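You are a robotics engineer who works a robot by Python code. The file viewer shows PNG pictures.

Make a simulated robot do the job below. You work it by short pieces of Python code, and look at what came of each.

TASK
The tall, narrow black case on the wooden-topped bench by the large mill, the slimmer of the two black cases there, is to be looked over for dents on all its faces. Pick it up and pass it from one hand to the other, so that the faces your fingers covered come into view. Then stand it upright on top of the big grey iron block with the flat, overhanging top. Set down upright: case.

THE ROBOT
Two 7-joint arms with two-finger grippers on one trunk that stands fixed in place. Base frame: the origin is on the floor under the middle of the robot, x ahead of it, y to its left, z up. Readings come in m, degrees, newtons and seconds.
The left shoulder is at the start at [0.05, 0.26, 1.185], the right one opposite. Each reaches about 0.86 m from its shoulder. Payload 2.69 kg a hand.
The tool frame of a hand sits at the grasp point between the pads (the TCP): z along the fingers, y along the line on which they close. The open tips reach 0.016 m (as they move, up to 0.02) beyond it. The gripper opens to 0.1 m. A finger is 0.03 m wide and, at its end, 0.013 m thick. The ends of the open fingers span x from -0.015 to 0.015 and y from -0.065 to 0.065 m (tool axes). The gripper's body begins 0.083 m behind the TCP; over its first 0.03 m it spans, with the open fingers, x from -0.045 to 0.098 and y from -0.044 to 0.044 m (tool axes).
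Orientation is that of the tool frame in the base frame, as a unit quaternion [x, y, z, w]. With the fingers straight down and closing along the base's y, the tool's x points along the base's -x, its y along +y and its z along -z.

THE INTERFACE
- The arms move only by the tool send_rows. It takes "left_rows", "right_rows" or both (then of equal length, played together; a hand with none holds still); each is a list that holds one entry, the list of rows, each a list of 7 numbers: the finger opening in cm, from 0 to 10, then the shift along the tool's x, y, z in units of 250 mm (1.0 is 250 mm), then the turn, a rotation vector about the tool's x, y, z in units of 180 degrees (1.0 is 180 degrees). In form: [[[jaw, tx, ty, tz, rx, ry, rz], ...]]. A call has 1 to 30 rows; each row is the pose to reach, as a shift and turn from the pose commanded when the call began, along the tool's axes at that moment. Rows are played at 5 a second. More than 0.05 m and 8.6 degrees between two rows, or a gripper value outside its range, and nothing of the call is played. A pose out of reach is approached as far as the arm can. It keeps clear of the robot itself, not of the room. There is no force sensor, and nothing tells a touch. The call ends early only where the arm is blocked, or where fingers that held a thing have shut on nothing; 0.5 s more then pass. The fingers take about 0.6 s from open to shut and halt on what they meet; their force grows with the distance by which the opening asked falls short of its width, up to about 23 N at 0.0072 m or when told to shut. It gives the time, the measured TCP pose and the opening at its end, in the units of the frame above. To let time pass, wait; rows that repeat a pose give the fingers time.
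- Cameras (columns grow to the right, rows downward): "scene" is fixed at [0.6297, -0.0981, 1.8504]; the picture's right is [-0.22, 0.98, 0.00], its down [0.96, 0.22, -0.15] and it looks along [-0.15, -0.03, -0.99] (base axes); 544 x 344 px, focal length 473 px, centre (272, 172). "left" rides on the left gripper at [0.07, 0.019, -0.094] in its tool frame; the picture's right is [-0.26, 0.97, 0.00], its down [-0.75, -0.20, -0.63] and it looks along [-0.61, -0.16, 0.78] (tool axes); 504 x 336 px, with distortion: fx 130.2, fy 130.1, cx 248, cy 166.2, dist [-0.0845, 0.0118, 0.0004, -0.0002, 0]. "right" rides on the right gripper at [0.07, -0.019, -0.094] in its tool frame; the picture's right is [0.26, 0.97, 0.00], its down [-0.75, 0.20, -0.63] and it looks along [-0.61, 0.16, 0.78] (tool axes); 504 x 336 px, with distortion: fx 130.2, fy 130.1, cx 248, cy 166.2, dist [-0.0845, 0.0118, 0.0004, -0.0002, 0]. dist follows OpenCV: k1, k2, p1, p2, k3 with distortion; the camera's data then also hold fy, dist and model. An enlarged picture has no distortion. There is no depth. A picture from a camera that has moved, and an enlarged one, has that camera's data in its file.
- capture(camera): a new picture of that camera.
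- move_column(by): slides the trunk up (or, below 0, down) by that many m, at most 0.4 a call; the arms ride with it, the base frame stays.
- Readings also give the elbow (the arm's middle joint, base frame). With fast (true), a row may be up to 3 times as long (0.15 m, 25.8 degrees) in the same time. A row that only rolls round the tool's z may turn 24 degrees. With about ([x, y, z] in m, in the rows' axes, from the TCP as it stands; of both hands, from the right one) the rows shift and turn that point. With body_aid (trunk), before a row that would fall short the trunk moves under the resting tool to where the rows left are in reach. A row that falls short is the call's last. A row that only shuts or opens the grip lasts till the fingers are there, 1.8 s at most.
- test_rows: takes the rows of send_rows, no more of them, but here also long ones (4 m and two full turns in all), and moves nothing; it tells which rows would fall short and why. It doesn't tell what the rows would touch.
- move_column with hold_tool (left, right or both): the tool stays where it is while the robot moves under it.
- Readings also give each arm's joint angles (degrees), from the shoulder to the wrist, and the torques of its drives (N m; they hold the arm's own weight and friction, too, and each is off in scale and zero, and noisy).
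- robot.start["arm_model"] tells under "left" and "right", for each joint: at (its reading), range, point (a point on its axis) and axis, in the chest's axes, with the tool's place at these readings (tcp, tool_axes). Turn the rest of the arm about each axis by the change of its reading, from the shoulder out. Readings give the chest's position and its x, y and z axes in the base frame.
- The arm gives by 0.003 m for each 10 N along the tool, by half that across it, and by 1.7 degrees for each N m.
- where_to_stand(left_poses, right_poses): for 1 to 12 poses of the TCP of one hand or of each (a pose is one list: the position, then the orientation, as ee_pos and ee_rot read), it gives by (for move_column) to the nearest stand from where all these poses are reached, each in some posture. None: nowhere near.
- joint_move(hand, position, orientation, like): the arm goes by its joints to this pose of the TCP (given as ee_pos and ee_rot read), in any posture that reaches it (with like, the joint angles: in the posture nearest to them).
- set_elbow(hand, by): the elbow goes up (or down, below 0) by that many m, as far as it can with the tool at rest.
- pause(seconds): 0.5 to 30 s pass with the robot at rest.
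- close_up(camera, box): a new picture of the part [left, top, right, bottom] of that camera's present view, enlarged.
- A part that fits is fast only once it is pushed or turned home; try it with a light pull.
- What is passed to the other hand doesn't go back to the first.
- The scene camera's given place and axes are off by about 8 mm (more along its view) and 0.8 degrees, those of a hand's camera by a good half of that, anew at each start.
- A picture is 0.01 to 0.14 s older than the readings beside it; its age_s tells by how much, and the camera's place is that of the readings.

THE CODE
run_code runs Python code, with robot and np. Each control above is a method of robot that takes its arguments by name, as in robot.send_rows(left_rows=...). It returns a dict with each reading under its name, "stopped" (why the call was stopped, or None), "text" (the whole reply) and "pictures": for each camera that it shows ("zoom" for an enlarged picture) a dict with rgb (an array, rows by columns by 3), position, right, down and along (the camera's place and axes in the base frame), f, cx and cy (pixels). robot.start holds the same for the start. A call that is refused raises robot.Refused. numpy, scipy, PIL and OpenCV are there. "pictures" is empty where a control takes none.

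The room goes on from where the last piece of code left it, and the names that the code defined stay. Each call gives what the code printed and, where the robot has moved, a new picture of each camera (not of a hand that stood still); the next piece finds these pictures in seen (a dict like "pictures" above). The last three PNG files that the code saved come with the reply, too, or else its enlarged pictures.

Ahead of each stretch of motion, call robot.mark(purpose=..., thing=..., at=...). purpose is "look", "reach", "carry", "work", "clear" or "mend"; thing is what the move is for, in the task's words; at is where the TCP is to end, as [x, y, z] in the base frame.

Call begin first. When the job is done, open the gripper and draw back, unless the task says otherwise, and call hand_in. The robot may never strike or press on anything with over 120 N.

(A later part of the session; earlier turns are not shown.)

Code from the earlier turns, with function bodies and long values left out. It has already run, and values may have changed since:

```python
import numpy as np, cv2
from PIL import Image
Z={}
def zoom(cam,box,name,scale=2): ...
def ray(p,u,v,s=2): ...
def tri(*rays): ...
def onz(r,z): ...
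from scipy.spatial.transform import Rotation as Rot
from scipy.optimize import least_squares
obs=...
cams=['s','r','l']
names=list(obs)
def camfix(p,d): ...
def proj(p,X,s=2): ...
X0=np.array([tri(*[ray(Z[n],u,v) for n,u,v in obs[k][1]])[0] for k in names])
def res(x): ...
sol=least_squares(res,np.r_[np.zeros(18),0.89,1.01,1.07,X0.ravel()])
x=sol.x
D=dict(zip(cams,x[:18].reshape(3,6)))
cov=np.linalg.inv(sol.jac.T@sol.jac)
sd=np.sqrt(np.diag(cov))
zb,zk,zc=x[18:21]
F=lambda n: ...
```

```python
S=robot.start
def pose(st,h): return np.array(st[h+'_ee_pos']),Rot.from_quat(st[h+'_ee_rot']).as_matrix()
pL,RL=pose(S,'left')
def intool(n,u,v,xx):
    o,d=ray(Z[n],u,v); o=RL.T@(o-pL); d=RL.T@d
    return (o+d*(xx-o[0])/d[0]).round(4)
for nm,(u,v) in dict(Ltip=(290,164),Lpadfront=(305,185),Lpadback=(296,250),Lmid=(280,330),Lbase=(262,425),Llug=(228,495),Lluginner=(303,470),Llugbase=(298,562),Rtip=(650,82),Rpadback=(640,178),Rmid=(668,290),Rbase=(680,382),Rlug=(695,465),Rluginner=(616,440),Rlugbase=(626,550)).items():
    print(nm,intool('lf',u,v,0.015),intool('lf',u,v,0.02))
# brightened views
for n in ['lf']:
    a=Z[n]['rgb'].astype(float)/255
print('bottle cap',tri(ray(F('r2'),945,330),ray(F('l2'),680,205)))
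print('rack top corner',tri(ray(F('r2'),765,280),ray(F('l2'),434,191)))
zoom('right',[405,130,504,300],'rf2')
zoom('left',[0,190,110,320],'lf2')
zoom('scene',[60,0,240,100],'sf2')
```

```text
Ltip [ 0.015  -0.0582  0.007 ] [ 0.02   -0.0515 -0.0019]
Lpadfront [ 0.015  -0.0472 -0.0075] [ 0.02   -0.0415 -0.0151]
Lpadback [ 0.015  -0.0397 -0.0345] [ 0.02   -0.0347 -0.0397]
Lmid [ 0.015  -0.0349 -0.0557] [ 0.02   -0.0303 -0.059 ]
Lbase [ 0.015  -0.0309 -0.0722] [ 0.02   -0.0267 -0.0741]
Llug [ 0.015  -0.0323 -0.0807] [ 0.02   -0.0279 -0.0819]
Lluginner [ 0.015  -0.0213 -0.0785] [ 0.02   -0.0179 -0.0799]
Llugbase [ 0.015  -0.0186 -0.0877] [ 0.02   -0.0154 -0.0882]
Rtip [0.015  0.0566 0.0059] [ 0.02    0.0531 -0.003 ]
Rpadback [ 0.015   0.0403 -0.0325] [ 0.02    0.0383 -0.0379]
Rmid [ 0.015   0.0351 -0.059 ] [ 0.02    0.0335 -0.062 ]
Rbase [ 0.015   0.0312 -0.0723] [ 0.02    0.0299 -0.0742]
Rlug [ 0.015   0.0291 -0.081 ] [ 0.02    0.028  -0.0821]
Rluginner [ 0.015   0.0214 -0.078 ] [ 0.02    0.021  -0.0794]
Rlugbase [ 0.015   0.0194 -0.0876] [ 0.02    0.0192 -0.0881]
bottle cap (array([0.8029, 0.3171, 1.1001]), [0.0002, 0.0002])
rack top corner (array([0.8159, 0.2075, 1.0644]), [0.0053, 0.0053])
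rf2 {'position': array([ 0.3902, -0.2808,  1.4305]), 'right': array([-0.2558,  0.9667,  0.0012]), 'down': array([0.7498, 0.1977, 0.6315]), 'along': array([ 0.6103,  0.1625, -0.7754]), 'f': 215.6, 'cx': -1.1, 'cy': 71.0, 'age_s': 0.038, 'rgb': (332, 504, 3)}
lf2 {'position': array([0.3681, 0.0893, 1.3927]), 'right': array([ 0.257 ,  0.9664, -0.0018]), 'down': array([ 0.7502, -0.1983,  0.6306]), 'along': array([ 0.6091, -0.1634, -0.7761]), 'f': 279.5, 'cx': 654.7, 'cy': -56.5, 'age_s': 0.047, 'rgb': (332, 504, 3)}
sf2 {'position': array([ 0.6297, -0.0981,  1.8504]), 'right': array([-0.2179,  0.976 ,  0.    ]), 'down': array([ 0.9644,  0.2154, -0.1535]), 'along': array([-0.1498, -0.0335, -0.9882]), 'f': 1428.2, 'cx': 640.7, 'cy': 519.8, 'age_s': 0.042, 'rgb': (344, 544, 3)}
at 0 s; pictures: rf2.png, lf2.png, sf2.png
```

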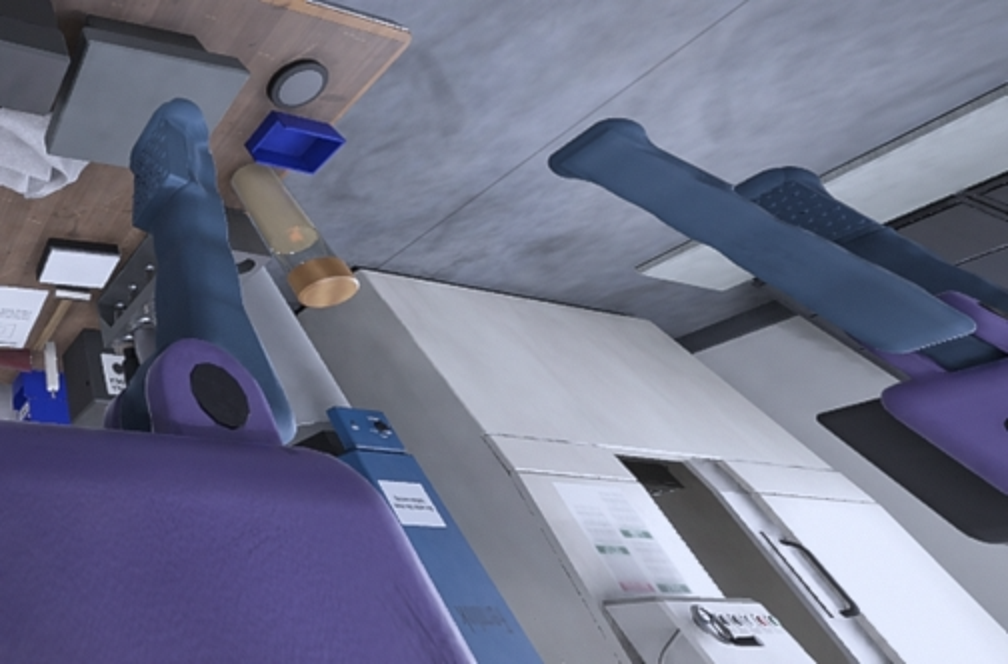

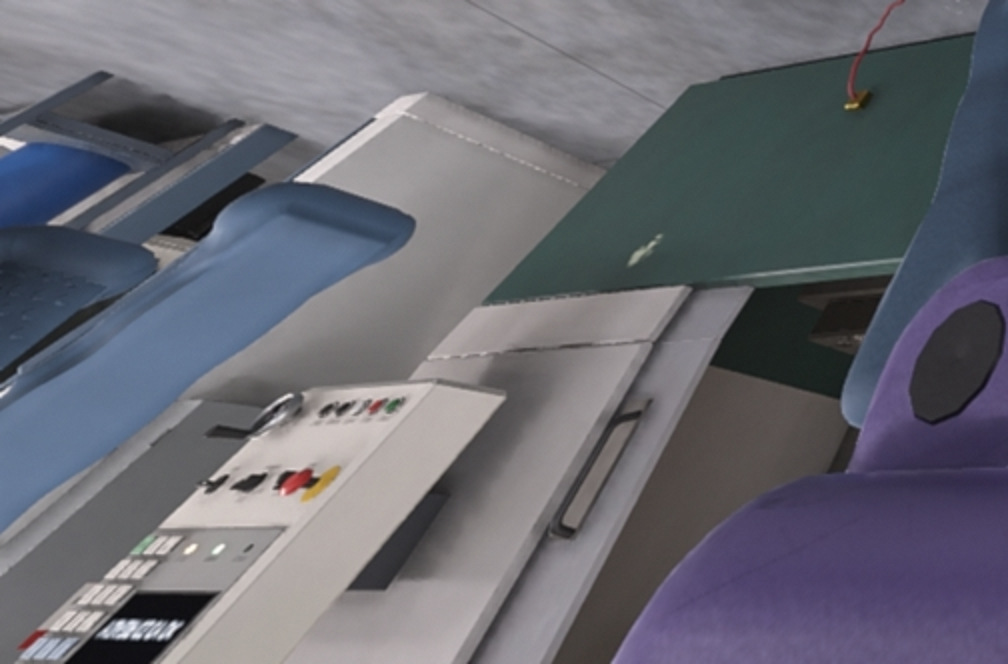

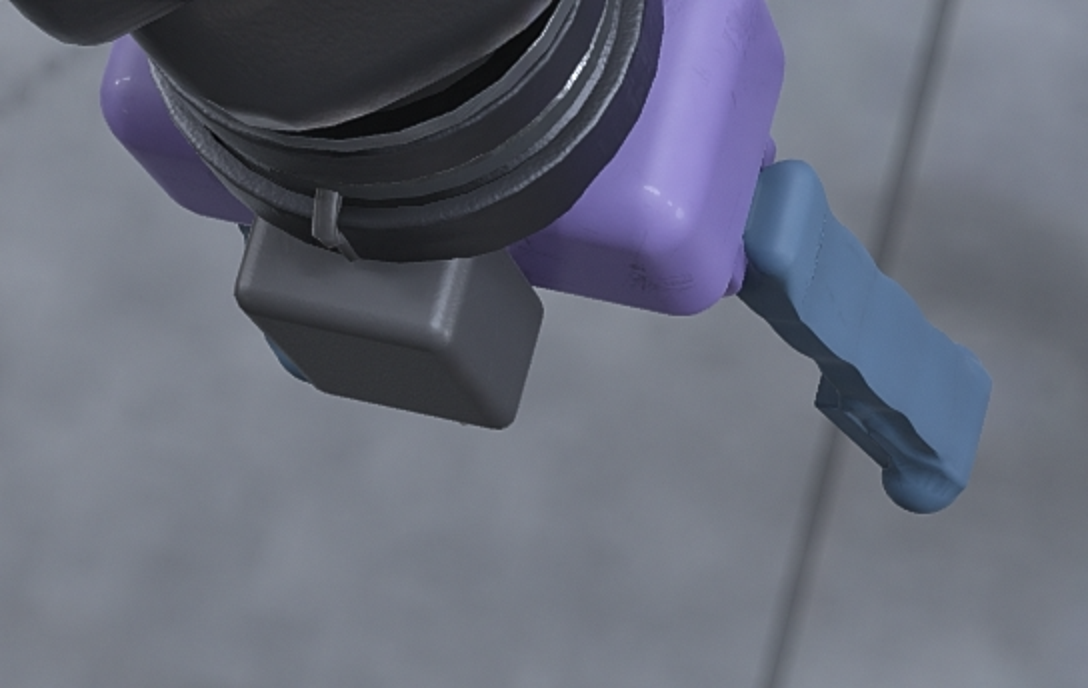

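```python
def zoomb(cam,box,name,g=0.6):
    p=zoom(cam,box,name)
    a=((p['rgb']/255.)**g*255).astype(np.uint8)
    lab=cv2.cvtColor(a,cv2.COLOR_RGB2LAB); lab[...,0]=cv2.createCLAHE(3.0,(4,4)).apply(lab[...,0]); a=cv2.cvtColor(lab,cv2.COLOR_LAB2RGB)
    im=Image.fromarray(a); im.resize((im.width*2,im.height*2),Image.BICUBIC).save(name+'.png')
zoomb('left',[160,152,225,212],'pa')
zoomb('left',[283,128,345,192],'pb')
zoomb('right',[425,160,490,205],'pc')
```

```text
pa {'position': array([0.3681, 0.0893, 1.3927]), 'right': array([ 0.257 ,  0.9664, -0.0018]), 'down': array([ 0.7502, -0.1983,  0.6306]), 'along': array([ 0.6091, -0.1634, -0.7761]), 'f': 685.3, 'cx': 556.0, 'cy': 78.1, 'age_s': 0.047, 'rgb': (332, 504, 3)}
pb {'position': array([0.3681, 0.0893, 1.3927]), 'right': array([ 0.257 ,  0.9664, -0.0018]), 'down': array([ 0.7502, -0.1983,  0.6306]), 'along': array([ 0.6091, -0.1634, -0.7761]), 'f': 638.4, 'cx': -86.2, 'cy': 198.6, 'age_s': 0.047, 'rgb': (332, 504, 3)}
pc {'position': array([ 0.3902, -0.2808,  1.4305]), 'right': array([-0.2558,  0.9667,  0.0012]), 'down': array([0.7498, 0.1977, 0.6315]), 'along': array([ 0.6103,  0.1625, -0.7754]), 'f': 813.7, 'cx': -1268.1, 'cy': 46.9, 'age_s': 0.038, 'rgb': (332, 504, 3)}
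at 0 s; pictures: pa.png, pb.png, pc.png
```

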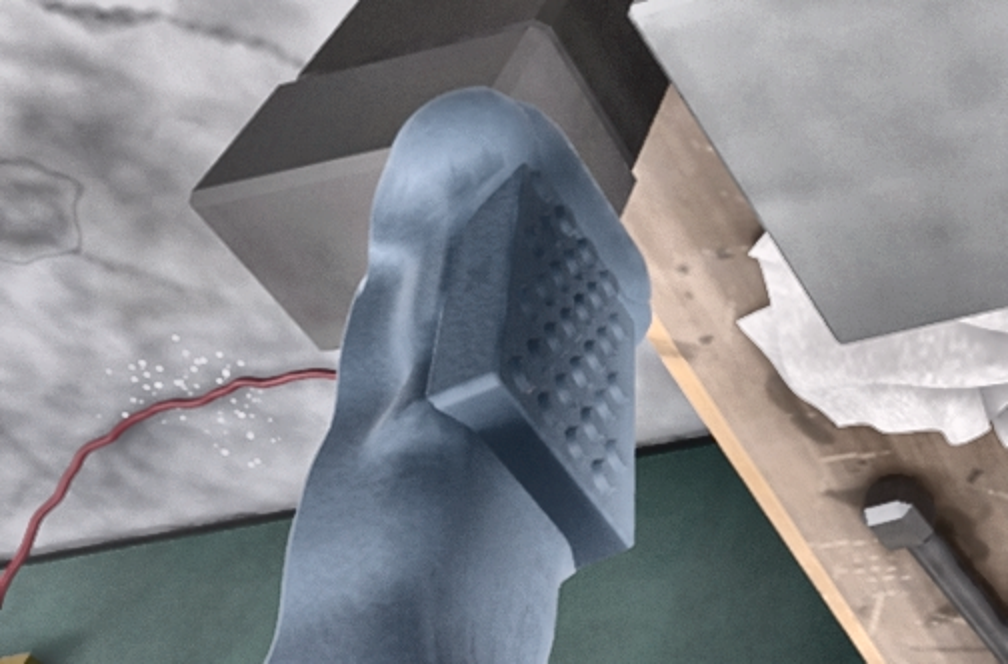

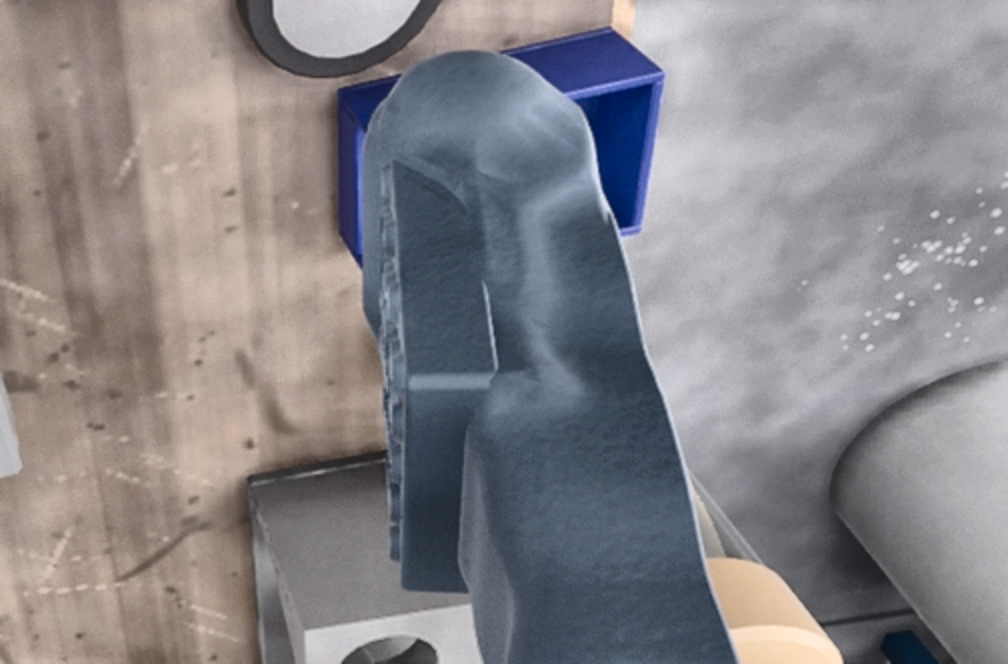

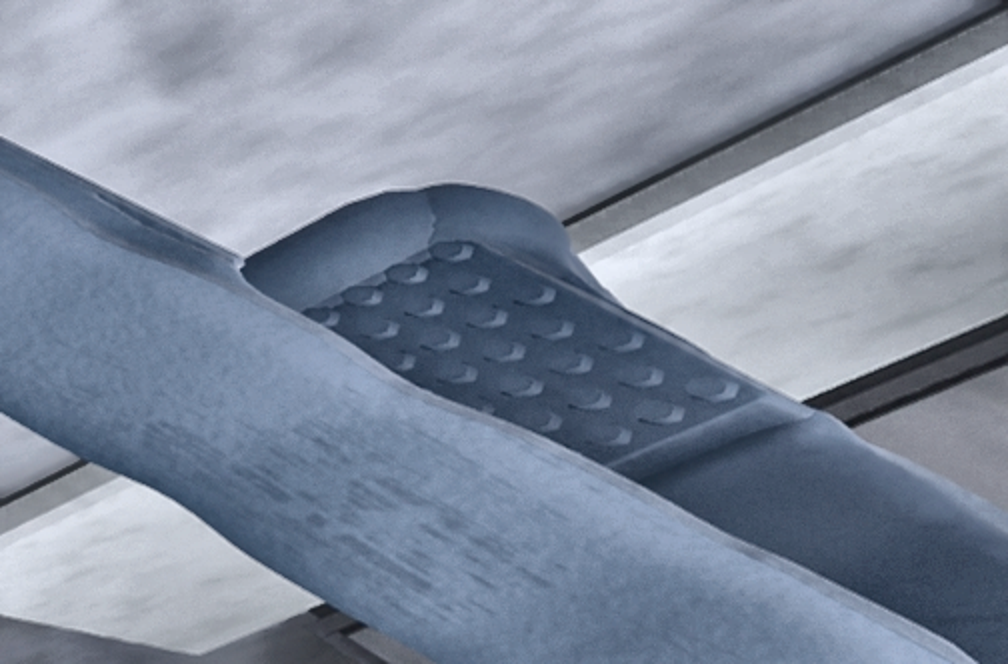

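```python
def rtool(n,u,v,m=1):
    o,d=ray(Z[n],u,v); o=RL.T@(o-pL); d=RL.T@d
    M=np.array([1,m,1]); return o*M,d*M
for nm,a,b in [('front top',(525,166),(393,162)),('back top',(498,374),(409,378)),('back bot',(632,545),(402,589)),('back top outer',(429,398),(497,374)),('tip',(470,88),(480,50))]:
    print(nm,tri(rtool('pa',*a,-1),rtool('pb',*b)))
print('pivot',tri(rtool('lf',228,495,-1),rtool('lf',695,463)))
print(rtool('pa',0,0)[0])
```

```text
front top (array([ 0.0185,  0.0441, -0.0123]), [0.0001, 0.0001])
back top (array([ 0.0185,  0.0376, -0.035 ]), [0.0001, 0.0001])
back bot (array([ 0.0009,  0.0372, -0.0358]), [0.0001, 0.0001])
back top outer (array([ 0.0185,  0.042 , -0.036 ]), [0.0001, 0.0001])
tip (array([0.0174, 0.0558, 0.003 ]), [0.0003, 0.0003])
pivot (array([ 0.0198,  0.0281, -0.0819]), [0.0, 0.0])
[ 0.07137931  0.01694298 -0.09354298]
at 0 s; pictures: none, as the robot has not moved
```

```python
from scipy.spatial.transform import Slerp
Rdown=Rot.from_quat([0,1,0,0]).as_matrix()
cmd={'left':(np.array(S['left_ee_pos']),Rdown.copy()),'right':(np.array(S['right_ee_pos']),Rdown.copy())}
def axes(x,z):
    x=np.array(x,float);z=np.array(z,float);return np.c_[x,np.cross(z,x),z]
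def Rz(d): return Rot.from_euler('z',d,degrees=True).as_matrix()
def Rx(d): return Rot.from_euler('x',d,degrees=True).as_matrix()
def bez(P,s):
    P=[np.array(p,float) for p in P]
    while len(P)>1: P=[a*(1-s)+b*s for a,b in zip(P[:-1],P[1:])]
    return P[0]
def ease(t): t=np.clip(t,0,1); return t*t*(3-2*t)
def path(h,pts,R1,n,jaw,rot=(0,1)):
    p0,R0=cmd[h]; sl=Slerp([0,1],Rot.from_matrix([R0,R1])); out=[]
    for i in range(1,n+1):
        t=i/n
        out.append((jaw,bez([p0]+list(pts),ease(t)),sl(ease((t-rot[0])/(rot[1]-rot[0]))).as_matrix()))
    return out
def rows(h,pl):
    p0,R0=cmd[h]
    return [[[float(j)]+list(map(float,R0.T@(p-p0)/0.25))+list(map(float,Rot.from_matrix(R0.T@R).as_rotvec()/np.pi)) for j,p,R in pl]]
def steps(h,pl):
    q=[(0,)+tuple(cmd[h])]+pl
    return max(np.linalg.norm(a[1]-b[1]) for a,b in zip(q[:-1],q[1:])),max(np.degrees(Rot.from_matrix(a[2].T@b[2]).magnitude()) for a,b in zip(q[:-1],q[1:]))
LOG=[]
def go(**k):
    global last
    last=robot.send_rows(**{h+'_rows':rows(h,pl) for h,pl in k.items()})
    LOG.append(last)
    print(last['text'])
    for h,pl in k.items():
        if last['stopped'] is None: cmd[h]=(pl[-1][1].copy(),pl[-1][2].copy())
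        p,R=pose(last,h); print(h,'err',(p-pl[-1][1]).round(4),np.degrees(Rot.from_matrix(R@pl[-1][2].T).as_rotvec()).round(2))
    return last
RR=axes([0,0,1],[0,1,0])
RLg=Rx(-20)@axes([0,-1,0],[0,0,-1]); print(RLg.round(2))
pl=path('right',[[0.53,-0.33,1.2],[0.6036,-0.39,0.98],[0.6036,-0.315,0.963]],RR,24,10)
print(steps('right',pl))
t=pl+[(10,np.array([0.6036,-0.212,0.963]),RR),(10,np.array([0.6036,-0.212,1.13]),RR),(10,np.array([0.57,-0.09,1.15]),RR)]
print(robot.test_rows(right_rows=rows('right',t))['text'])
t=[(10,np.array([0.57,-0.06,1.30]),RLg),(10,np.array([0.57,-0.098,1.205]),RLg),(10,np.array([0.64,-0.03,1.18]),Rz(30)@RLg),(10,np.array([0.645,-0.03,1.142]),Rz(30)@RLg),(10,np.array([0.625,-0.0,1.24]),Rz(30)@RLg)]
print(robot.test_rows(left_rows=rows('left',t))['text'])
```

```text
[[ 0.   -1.    0.  ]
 [-0.94  0.   -0.34]
 [ 0.34  0.   -0.94]]
(np.float64(0.032056312352247145), np.float64(7.482638888888888))
right hand would fall short: row 15, 16, 17, 18, 19, 20, 21 (row 15: joint 6 at its end (1 is at the shoulder); short by 0.008 m and 2.0 degrees; another posture of the arm reaches the last pose; with body_aid the robot looks for a place from which the rows are in reach)
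every row is in reach
at 0 s; pictures: scene
```

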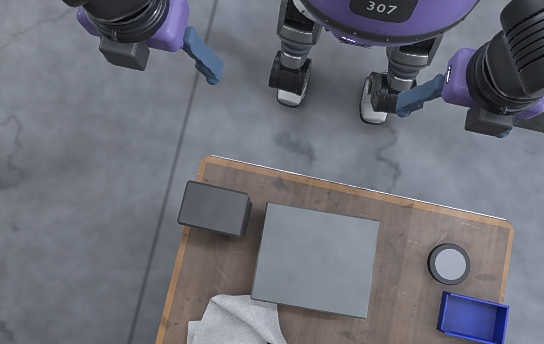

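```python
def swingtwist(R0,R1):
    z0,z1=R0[:,2],R1[:,2]; ax=np.cross(z0,z1); s=np.linalg.norm(ax)
    sw=ax/s*np.arctan2(s,z0@z1) if s>1e-9 else np.zeros(3)
    tw=Rot.from_matrix((Rot.from_rotvec(sw).as_matrix()@R0).T@R1).as_rotvec()
    return lambda a: Rot.from_rotvec(sw*a).as_matrix()@R0@Rot.from_rotvec(tw*a).as_matrix()
def path(h,pts,R1,n,jaw,rot=(0,1),start=None):
    p0,R0=start or cmd[h]; f=swingtwist(R0,R1); out=[]
    for i in range(1,n+1):
        t=i/n
        out.append((jaw,bez([p0]+list(pts),ease(t)),f(ease((t-rot[0])/(rot[1]-rot[0])))))
    return out
pl=path('right',[[0.53,-0.33,1.2],[0.6036,-0.38,0.99],[0.6036,-0.32,0.963]],RR,24,10)
print(steps('right',pl))
t=pl+[(10,np.array([0.6036,-0.212,0.963]),RR),(10,np.array([0.6036,-0.212,1.13]),RR),(10,np.array([0.57,-0.09,1.15]),RR)]
rr=robot.test_rows(right_rows=rows('right',t)); print(rr['text'], rr.keys())
# clearance of the hand from the case along the way
lo=np.array([0.566,-0.263,0.877]);hi=np.array([0.641,-0.158,1.061])
HP=np.array([[x,y,0.018] for x in(-.015,.015) for y in(-.065,-.05,.05,.065)]+[[x,y,-.083] for x in(-.045,.098) for y in(-.044,.044)])
def boxd(P,lo,hi): return np.linalg.norm(np.maximum(0,np.maximum(lo-P,P-hi)),axis=1).min()
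print([round(boxd(p+HP@R.T,lo,hi),3) for j,p,R in pl])
```

```text
(np.float64(0.03139677221471295), np.float64(7.9349501150233355))
every row is in reach dict_keys(['stopped', 'text', 'every row is in reach', 'pictures'])
[np.float64(0.272), np.float64(0.266), np.float64(0.257), np.float64(0.243), np.float64(0.226), np.float64(0.206), np.float64(0.184), np.float64(0.16), np.float64(0.135), np.float64(0.111), np.float64(0.088), np.float64(0.07), np.float64(0.058), np.float64(0.049), np.float64(0.047), np.float64(0.051), np.float64(0.054), np.float64(0.054), np.float64(0.052), np.float64(0.049), np.float64(0.046), np.float64(0.044), np.float64(0.042), np.float64(0.041)]
at 0 s; pictures: scene
```

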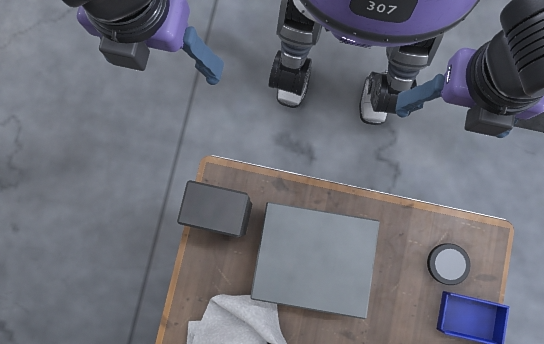

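```python
robot.mark(purpose='reach',thing='tall narrow black case',at=[0.6036,-0.212,0.963])
go(right=pl)
zoom('right',[130,60,390,300],'g1')
```

```text
t: 5.5
left_ee_pos: [0.4397, 0.0726, 1.2993]
left_ee_rot: [-0.001, 1.0, -0.001, 0.001]
left_width: 0.1001
left_joint angles: [132.3, 16.6, -94.4, 75.6, -51.9, 106.8, -116.7]
left_joint torques: [14.44, 1.98, 5.18, -3.72, 0.18, 0.02, 0.16]
left_elbow: [0.2896, 0.3338, 1.3984]
right_ee_pos: [0.6022, -0.3182, 0.9635]
right_ee_rot: [0.498, 0.5, 0.503, -0.499]
right_width: 0.0999
right_joint angles: [68.4, 25.2, -99.7, 2.6, 9.8, 112.4, -112.3]
right_joint torques: [14.58, 3.24, 0.89, -0.73, 0.66, 0.27, -0.05]
right_elbow: [0.3334, -0.3804, 1.0671]
right joints allow a turn about the tool's z of: [0.0, 0.0]
trunk travel left (down, up): [-0.243, 0.08]
chest position: [-0.0001, 0.0003, 1.1855]
chest axes: [[1.0, 0.0, 0.0001], [0.0, 1.0, -0.0001], [-0.0001, 0.0001, 1.0]]
right err [-0.0014  0.0018  0.0005] [ 0.23 -0.34 -0.11]
g1 {'position': array([ 0.5831, -0.4126,  1.033 ]), 'right': array([ 0.965 , -0.0037,  0.2622]), 'down': array([ 0.2019, -0.6278, -0.7517]), 'along': array([ 0.1674,  0.7783, -0.6051]), 'f': 154.0, 'cx': 234.0, 'cy': 146.0, 'age_s': 0.021, 'rgb': (332, 504, 3)}
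at 6 s; pictures: scene, right, g1.png
```

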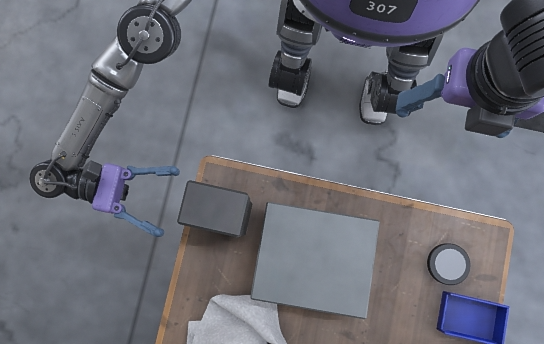

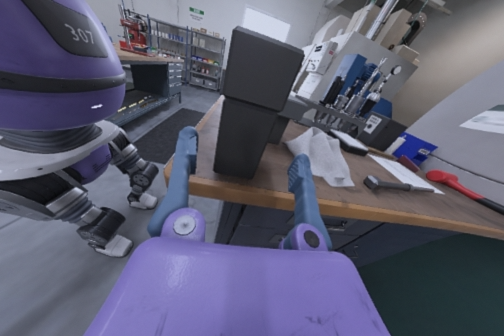

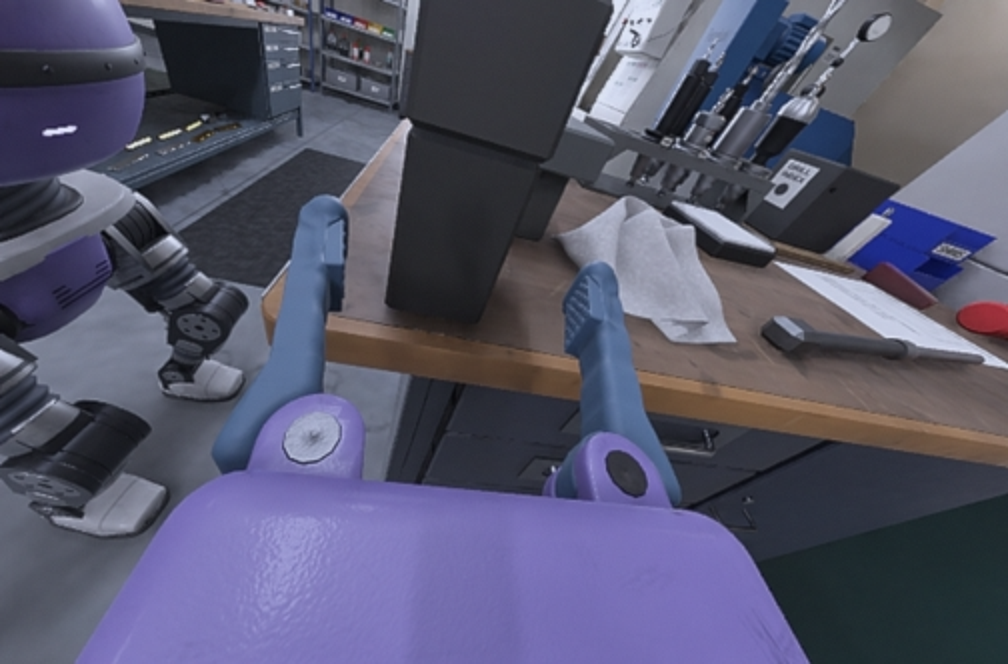

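```python
zoomb('right',[170,90,320,200],'g2')
zoomb('right',[200,15,330,120],'g3')
zoom('scene',[90,150,260,250],'g4')
```

```text
g2 {'position': array([ 0.5831, -0.4126,  1.033 ]), 'right': array([ 0.965 , -0.0037,  0.2622]), 'down': array([ 0.2019, -0.6278, -0.7517]), 'along': array([ 0.1674,  0.7783, -0.6051]), 'f': 371.7, 'cx': 261.4, 'cy': 231.6, 'age_s': 0.021, 'rgb': (332, 504, 3)}
g3 {'position': array([ 0.5831, -0.4126,  1.033 ]), 'right': array([ 0.965 , -0.0037,  0.2622]), 'down': array([ 0.2019, -0.6278, -0.7517]), 'along': array([ 0.1674,  0.7783, -0.6051]), 'f': 337.0, 'cx': 199.7, 'cy': 452.8, 'age_s': 0.021, 'rgb': (332, 504, 3)}
g4 {'position': array([ 0.6297, -0.0981,  1.8504]), 'right': array([-0.2179,  0.976 ,  0.    ]), 'down': array([ 0.9644,  0.2154, -0.1535]), 'along': array([-0.1498, -0.0335, -0.9882]), 'f': 1512.2, 'cx': 582.4, 'cy': 82.4, 'age_s': 0.025, 'rgb': (344, 544, 3)}
at 6 s; pictures: g2.png, g3.png, g4.png
```

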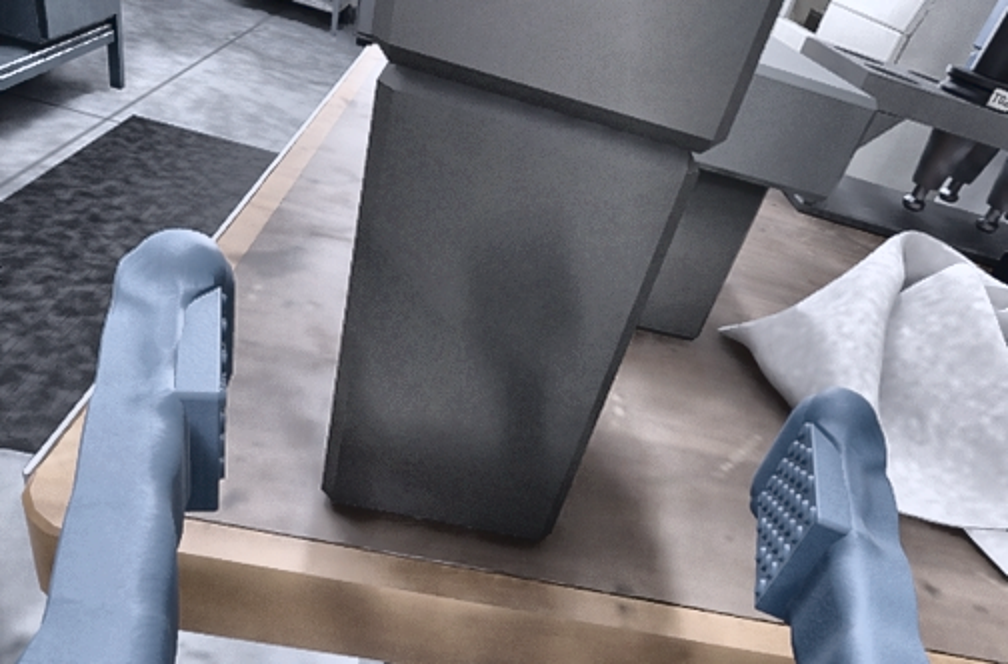

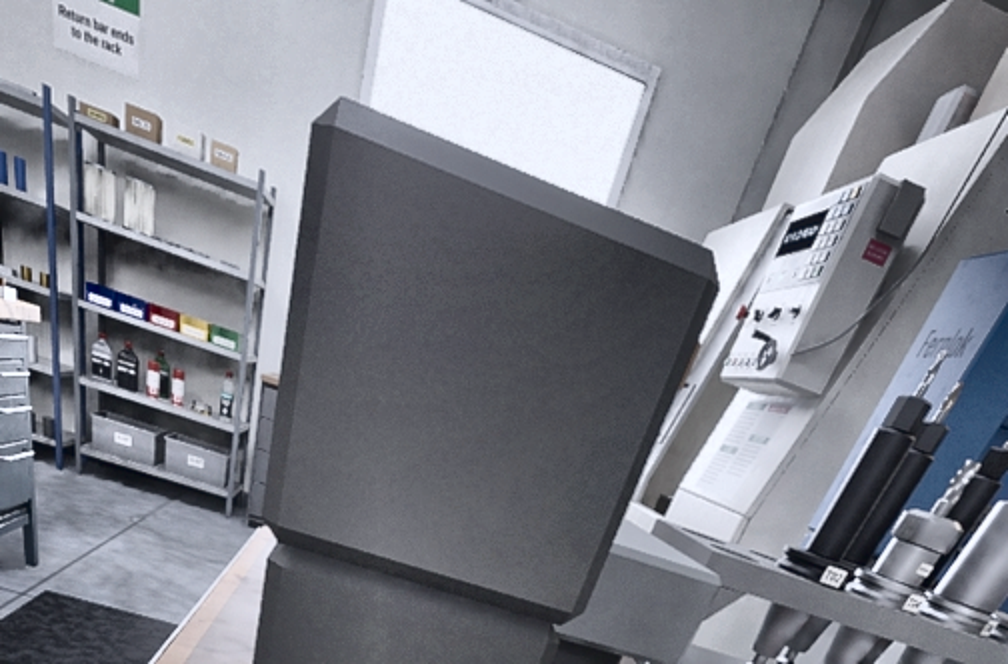

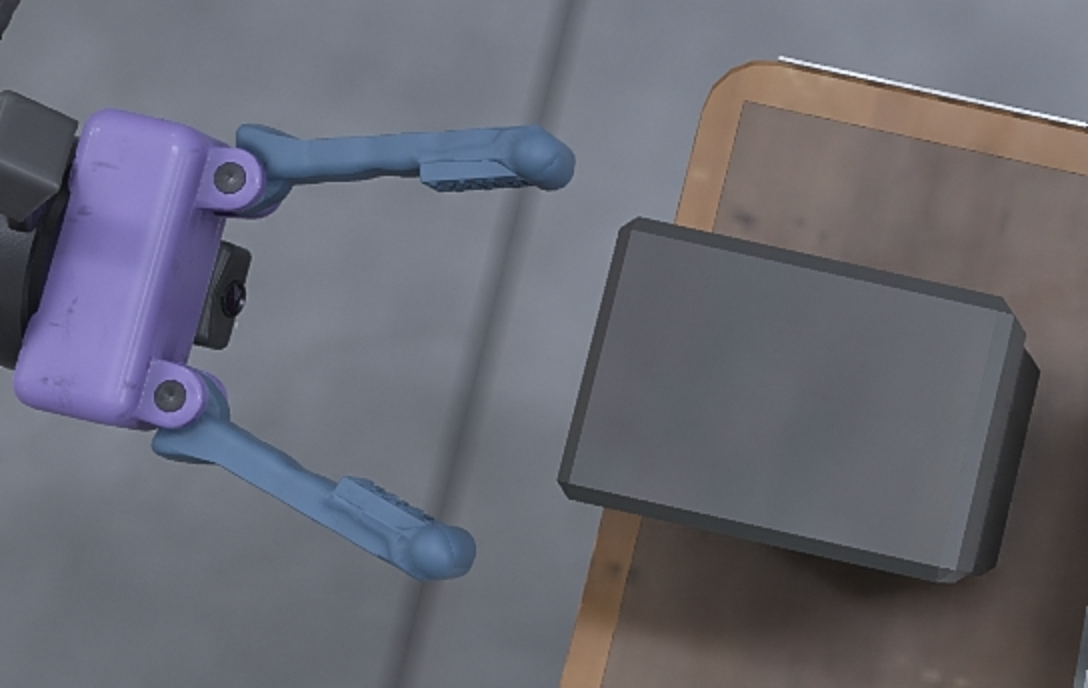

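```python
ST={n:S for n in Z}
for n in ['g1','g2','g3','g4']: ST[n]=LOG[0]
CAM={n:n[0] for n in Z if n[0] in 'srl'}
CAM.update(g1='r',g2='r',g3='r',g4='s',pa='l',pb='l',pc='r')
HN={'r':'right','l':'left'}
def camF(n,D):
    c=CAM[n]; d=D[c]
    if c!='s':
        p,R=pose(ST[n],HN[c]); d=np.r_[R@d[:3],R@d[3:]]
    return camfix(Z[n],d)
obs['cA'][1].append(('g3',341,96)); obs['cD'][1].append(('g3',713,250))
obs['cbA2']=('b',[('g2',333,505)]); obs['cbD']=('b',[('g2',541,541)])
obs['cA2']=(None,[('g3',331,126),('s1',199,108)]); obs['cD2']=(None,[('g3',711,281),('s1',110,464)])
obs['strip']=(None,[('g2',24,472),('s4',181,74),('r5',240,102)])
names=list(obs)
X0=np.array([tri(*[ray(Z[n],u,v) for n,u,v in obs[k][1]])[0] if len(obs[k][1])>1 else onz(ray(Z[obs[k][1][0][0]],*obs[k][1][0][1:]),zb) for k in names])
# gripper features (tool frame, mirrored): name -> list of (pic, hand, sign, u, v)
gob={'pivot':[('g4','right',-1,230,178),('g4','right',1,170,396),('g1','right',-1,312,437),('g1','right',1,626,473),('lf','left',-1,228,495),('lf','left',1,695,463)],
'padback':[('g4','right',-1,421,180),('g4','right',1,345,477),('g2','right',-1,221,394),('g2','right',1,817,526),('pa','left',-1,498,374),('pb','left',1,409,378)]}
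G0=np.array([[0.012,0.032,-0.08],[0.01,0.0435,-0.026]])
def res(x):
    D=dict(zip(cams,x[:18].reshape(3,6))); zz=dict(zip('bkc',x[18:21])); G=x[21:27].reshape(2,3); X=x[27:].reshape(-1,3)
    C={n:camF(n,D) for n in CAM}
    o=[]
    for k,P in zip(names,X):
        pl_,ob=obs[k]
        if pl_: o.append((P[2]-zz[pl_])/0.0005)
        for n,u,v in ob: o+=list((proj(C[n],P)-[u,v])/(4.0 if n in('g2','g3') else 2.5))
    for k,g in zip(gob,G):
        for n,h,sg,u,v in gob[k]:
            p,R=pose(ST[n],h); o+=list((proj(C[n],p+R@(g*[1,sg,1]))-[u,v])/(2.5 if CAM[n]=='s' else 2*Z[n]['f']*0.0015/0.07))
    for c in cams:
        sp,sr=(0.007,0.6) if c=='s' else (0.003,0.35)
        o+=list(D[c][:3]/sp)+list(D[c][3:]/np.radians(sr))
    return np.array(o)
sol=least_squares(res,np.r_[np.zeros(18),0.88,1.0,1.06,G0.ravel(),X0.ravel()])
x=sol.x; D=dict(zip(cams,x[:18].reshape(3,6)))
cov=np.linalg.inv(sol.jac.T@sol.jac); sd=np.sqrt(np.diag(cov))
print('cost',sol.cost,len(sol.fun),x[18:21],sd[18:21]); print(x[21:27].round(4))
for c in cams: print(c,D[c][:3].round(4),np.degrees(D[c][3:]).round(2))
PT=dict(zip(names,x[27:].reshape(-1,3)))
for k,P,s_ in zip(names,x[27:].reshape(-1,3),sd[27:].reshape(-1,3)): print(k,P.round(4),s_.round(4))
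zb,zk,zc=x[18:21]
F=lambda n: camF(n,D)
pR,RRm=pose(LOG[0],'right')
for uv in [(520,186),(428,181),(415,174),(350,176),(295,181),(263,180),(246,298),(250,252),(575,162)]:
    print(uv,(RRm.T@(onz(ray(F('g4'),*uv),pR[2]+0.005)-pR)).round(4))
```

```text
cost 21.920171586585838 181 [0.88130046 1.00350655 1.06361557] [0.00178571 0.00144059 0.00101373]
[ 0.0116  0.0319 -0.0739  0.0099  0.0432 -0.0204]
s [-0.002  -0.001  -0.0225] [-0.29 -0.75 -0.22]
r [ 0.0013 -0.0006 -0.0061] [-0.43  0.18  0.07]
l [-0.0009  0.0021  0.0057] [-0.12  0.34 -0.12]
P1 [ 0.5048 -0.2701  0.8812] [0.0007 0.0011 0.0018]
P2 [0.5066 0.3488 0.8812] [0.0019 0.0023 0.0019]
P3 [ 0.5415 -0.2616  0.8813] [0.0007 0.0011 0.0018]
P4 [0.5637 0.1409 0.8813] [0.0015 0.0015 0.0018]
P5 [ 0.5137 -0.0145  0.8812] [0.0011 0.0011 0.0018]
puck [0.6008 0.2407 0.8966] [0.0018 0.002  0.003 ]
bin [0.6552 0.3488 0.9238] [0.0022 0.0026 0.003 ]
kA [ 0.5687 -0.1252  1.0036] [0.0008 0.0008 0.0014]
kB [0.5593 0.0662 1.0035] [0.0013 0.0012 0.0015]
kC [0.7224 0.0744 1.0035] [0.0016 0.0013 0.0015]
kD [ 0.7313 -0.1173  1.0035] [0.0012 0.0011 0.0015]
cA [ 0.567  -0.2576  1.0637] [0.0006 0.0008 0.001 ]
cB [ 0.5677 -0.1623  1.0636] [0.0008 0.0008 0.0011]
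cC [ 0.6331 -0.1618  1.0635] [0.0008 0.0009 0.0011]
cD [ 0.6325 -0.2575  1.0637] [0.0006 0.0009 0.001 ]
cbA [ 0.566  -0.255   0.8814] [0.001  0.0012 0.0018]
cbB [ 0.5658 -0.1633  0.8814] [0.0011 0.0012 0.0018]
kbA [ 0.5801 -0.1002  0.8813] [0.0012 0.0012 0.0018]
kbB [0.5721 0.0533 0.8813] [0.0015 0.0015 0.0018]
cbA2 [ 0.5688 -0.258   0.8813] [0.0013 0.0027 0.0019]
cbD [ 0.6314 -0.2569  0.8813] [0.0015 0.0028 0.0019]
cA2 [ 0.5668 -0.2614  1.0597] [0.0006 0.0009 0.0011]
cD2 [ 0.6328 -0.2617  1.0594] [0.0006 0.001  0.0011]
strip [ 0.4887 -0.2633  0.8783] [0.0007 0.0011 0.0016]
(520, 186) [ 0.0053 -0.0482  0.0063]
(428, 181) [ 0.0053 -0.0438 -0.02  ]
(415, 174) [ 0.0054 -0.045  -0.0241]
(350, 176) [ 0.0054 -0.0404 -0.0423]
(295, 181) [ 0.0054 -0.0357 -0.0574]
(263, 180) [ 0.0055 -0.0339 -0.0664]
(246, 298) [ 0.0052  0.0001 -0.0624]
(250, 252) [ 0.0053 -0.0129 -0.0647]
(575, 162) [ 0.0053 -0.0583  0.0201]
at 6 s; pictures: none, as the robot has not moved
```

```python
G=np.array([0.600,-0.213,0.965])
robot.mark(purpose='reach',thing='tall narrow black case',at=G.tolist())
pl=path('right',[[0.599,-0.285,0.965],[0.600,-0.25,0.965],G],RR,9,10)
pl+=[(0,G,RR)]
print(robot.test_rows(right_rows=rows('right',pl))['text'])
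go(right=pl)
zoomb('right',[110,0,400,280],'h1')
zoom('scene',[110,150,280,260],'h2')
```

```text
every row is in reach
t: 8.7
left_ee_pos: [0.4397, 0.0726, 1.2993]
left_ee_rot: [-0.001, 1.0, 0.0, 0.001]
left_width: 0.1001
left_joint angles: [132.2, 16.7, -94.4, 75.7, -51.9, 106.8, -116.6]
left_joint torques: [14.32, 2.28, 5.15, -4.42, 0.22, 0.1, 0.14]
left_elbow: [0.2896, 0.3338, 1.3984]
right_ee_pos: [0.6009, -0.2117, 0.9649]
right_ee_rot: [0.499, 0.5, 0.503, -0.499]
right_width: 0.0774
right_joint angles: [72.2, 37.5, -100.1, 46.6, 8.3, 81.5, -115.5]
right_joint torques: [13.59, 2.16, 4.49, 0.18, 0.76, 0.4, -0.01]
right_elbow: [0.3086, -0.4448, 1.0972]
right joints allow a turn about the tool's z of: [300.0, -60.0]
trunk travel left (down, up): [-0.243, 0.08]
chest position: [-0.0001, 0.0002, 1.1859]
chest axes: [[1.0, 0.0, 0.0], [0.0, 1.0, 0.0], [0.0, 0.0, 1.0]]
right err [ 0.0009  0.0013 -0.0001] [ 0.17 -0.29 -0.17]
h1 {'position': array([ 0.5811, -0.3069,  1.035 ]), 'right': array([ 0.9645, -0.0019,  0.2642]), 'down': array([ 0.2046, -0.6271, -0.7517]), 'along': array([ 0.1671,  0.779 , -0.6044]), 'f': 131.1, 'cx': 243.7, 'cy': 197.5, 'age_s': 0.048, 'rgb': (332, 504, 3)}
h2 {'position': array([ 0.6297, -0.0981,  1.8504]), 'right': array([-0.2179,  0.976 ,  0.    ]), 'down': array([ 0.9644,  0.2154, -0.1535]), 'along': array([-0.1498, -0.0335, -0.9882]), 'f': 1477.8, 'cx': 512.8, 'cy': 68.8, 'age_s': 0.019, 'rgb': (344, 544, 3)}
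at 9 s; pictures: scene, right, h1.png, h2.png
```

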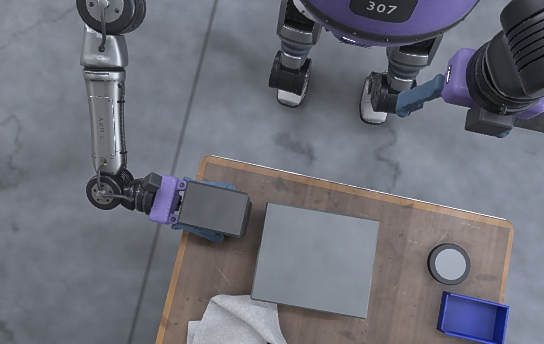

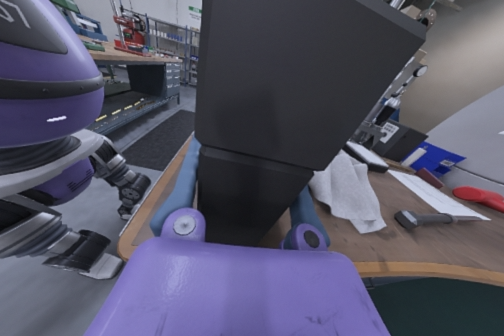

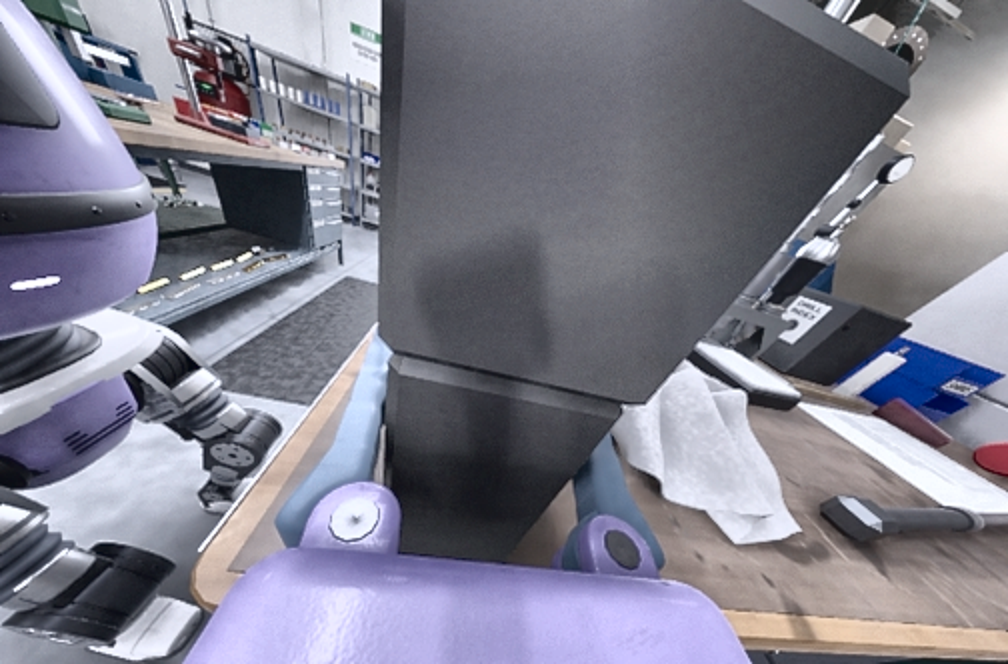

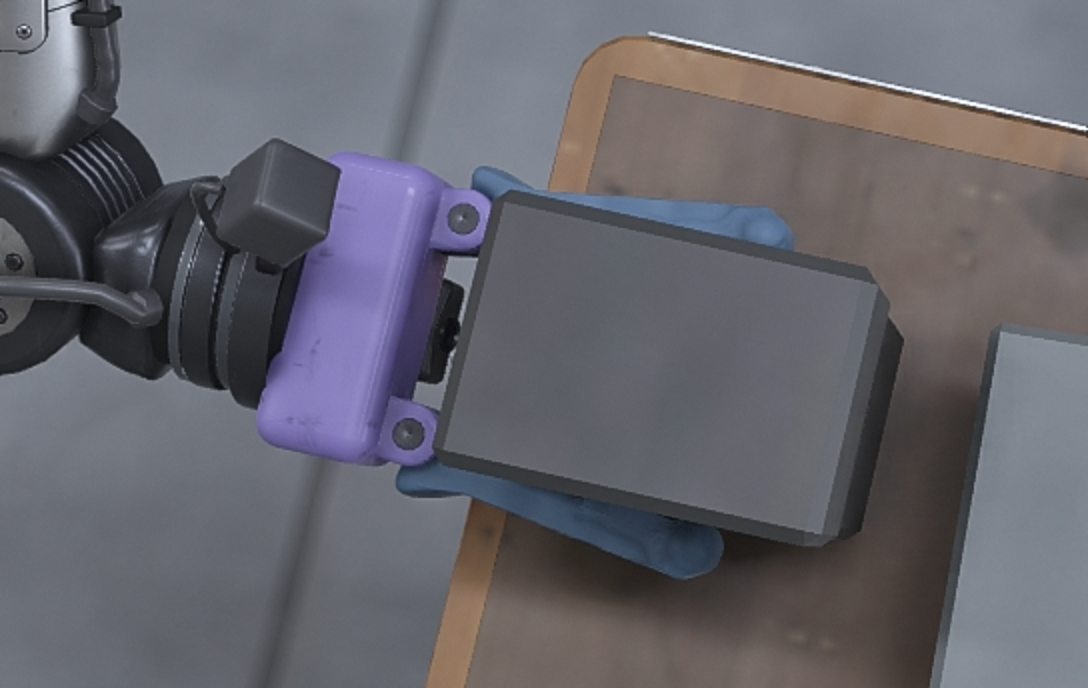

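```python
ref=robot.capture(camera='right')['pictures']['right']['rgb'].copy()
GRASP=last
robot.mark(purpose='carry',thing='tall narrow black case',at=[0.58,-0.08,1.15])
pl=path('right',[G+[0,-0.003,0.03]],RR,4,0)
go(right=pl)
zoomb('right',[110,0,400,280],'i1')
zoom('scene',[110,150,280,260],'i2')
zoom('left',[135,115,225,205],'i3')
```

```text
t: 10.7
left_ee_pos: [0.4419, 0.0713, 1.2992]
left_ee_rot: [-0.001, 1.0, 0.0, 0.0]
left_width: 0.1001
left_joint angles: [132.3, 16.6, -94.4, 75.7, -51.9, 106.8, -116.7]
left_joint torques: [14.47, 2.63, 5.22, -4.01, 0.2, 0.08, 0.15]
left_elbow: [0.2896, 0.3338, 1.3984]
right_ee_pos: [0.6021, -0.216, 0.9943]
right_ee_rot: [-0.5, -0.499, -0.5, 0.5]
right_width: 0.0774
right_joint angles: [75.2, 40.3, -99.4, 51.2, 7.3, 79.5, -112.3]
right_joint torques: [19.46, 2.13, 8.78, 0.79, 2.78, 1.52, 0.03]
right_elbow: [0.3036, -0.4573, 1.1136]
right joints allow a turn about the tool's z of: [300.0, -70.0]
trunk travel left (down, up): [-0.243, 0.08]
chest position: [0.0016, -0.0004, 1.1849]
chest axes: [[1.0, 0.0, -0.0014], [0.0, 1.0, 0.0005], [0.0014, -0.0005, 1.0]]
right err [ 0.0021  0.     -0.0007] [ 0.06  0.06 -0.06]
i1 {'position': array([ 0.5822, -0.3107,  1.0641]), 'right': array([ 0.9665, -0.0023,  0.2567]), 'down': array([ 0.1982, -0.6285, -0.7521]), 'along': array([ 0.163 ,  0.7779, -0.607 ]), 'f': 131.1, 'cx': 243.7, 'cy': 197.5, 'age_s': 0.031, 'rgb': (332, 504, 3)}
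i2 {'position': array([ 0.6297, -0.0981,  1.8504]), 'right': array([-0.2179,  0.976 ,  0.    ]), 'down': array([ 0.9644,  0.2154, -0.1535]), 'along': array([-0.1498, -0.0335, -0.9882]), 'f': 1477.8, 'cx': 512.8, 'cy': 68.8, 'age_s': 0.035, 'rgb': (344, 544, 3)}
i3 {'position': array([0.3701, 0.088 , 1.3913]), 'right': array([ 2.564e-01,  9.665e-01, -5.000e-04]), 'down': array([ 0.751 , -0.1989,  0.6296]), 'along': array([ 0.6084, -0.1618, -0.7769]), 'f': 444.0, 'cx': 499.9, 'cy': 189.5, 'age_s': 0.04, 'rgb': (332, 504, 3)}
at 11 s; pictures: scene, right, i1.png, i2.png, i3.png
```

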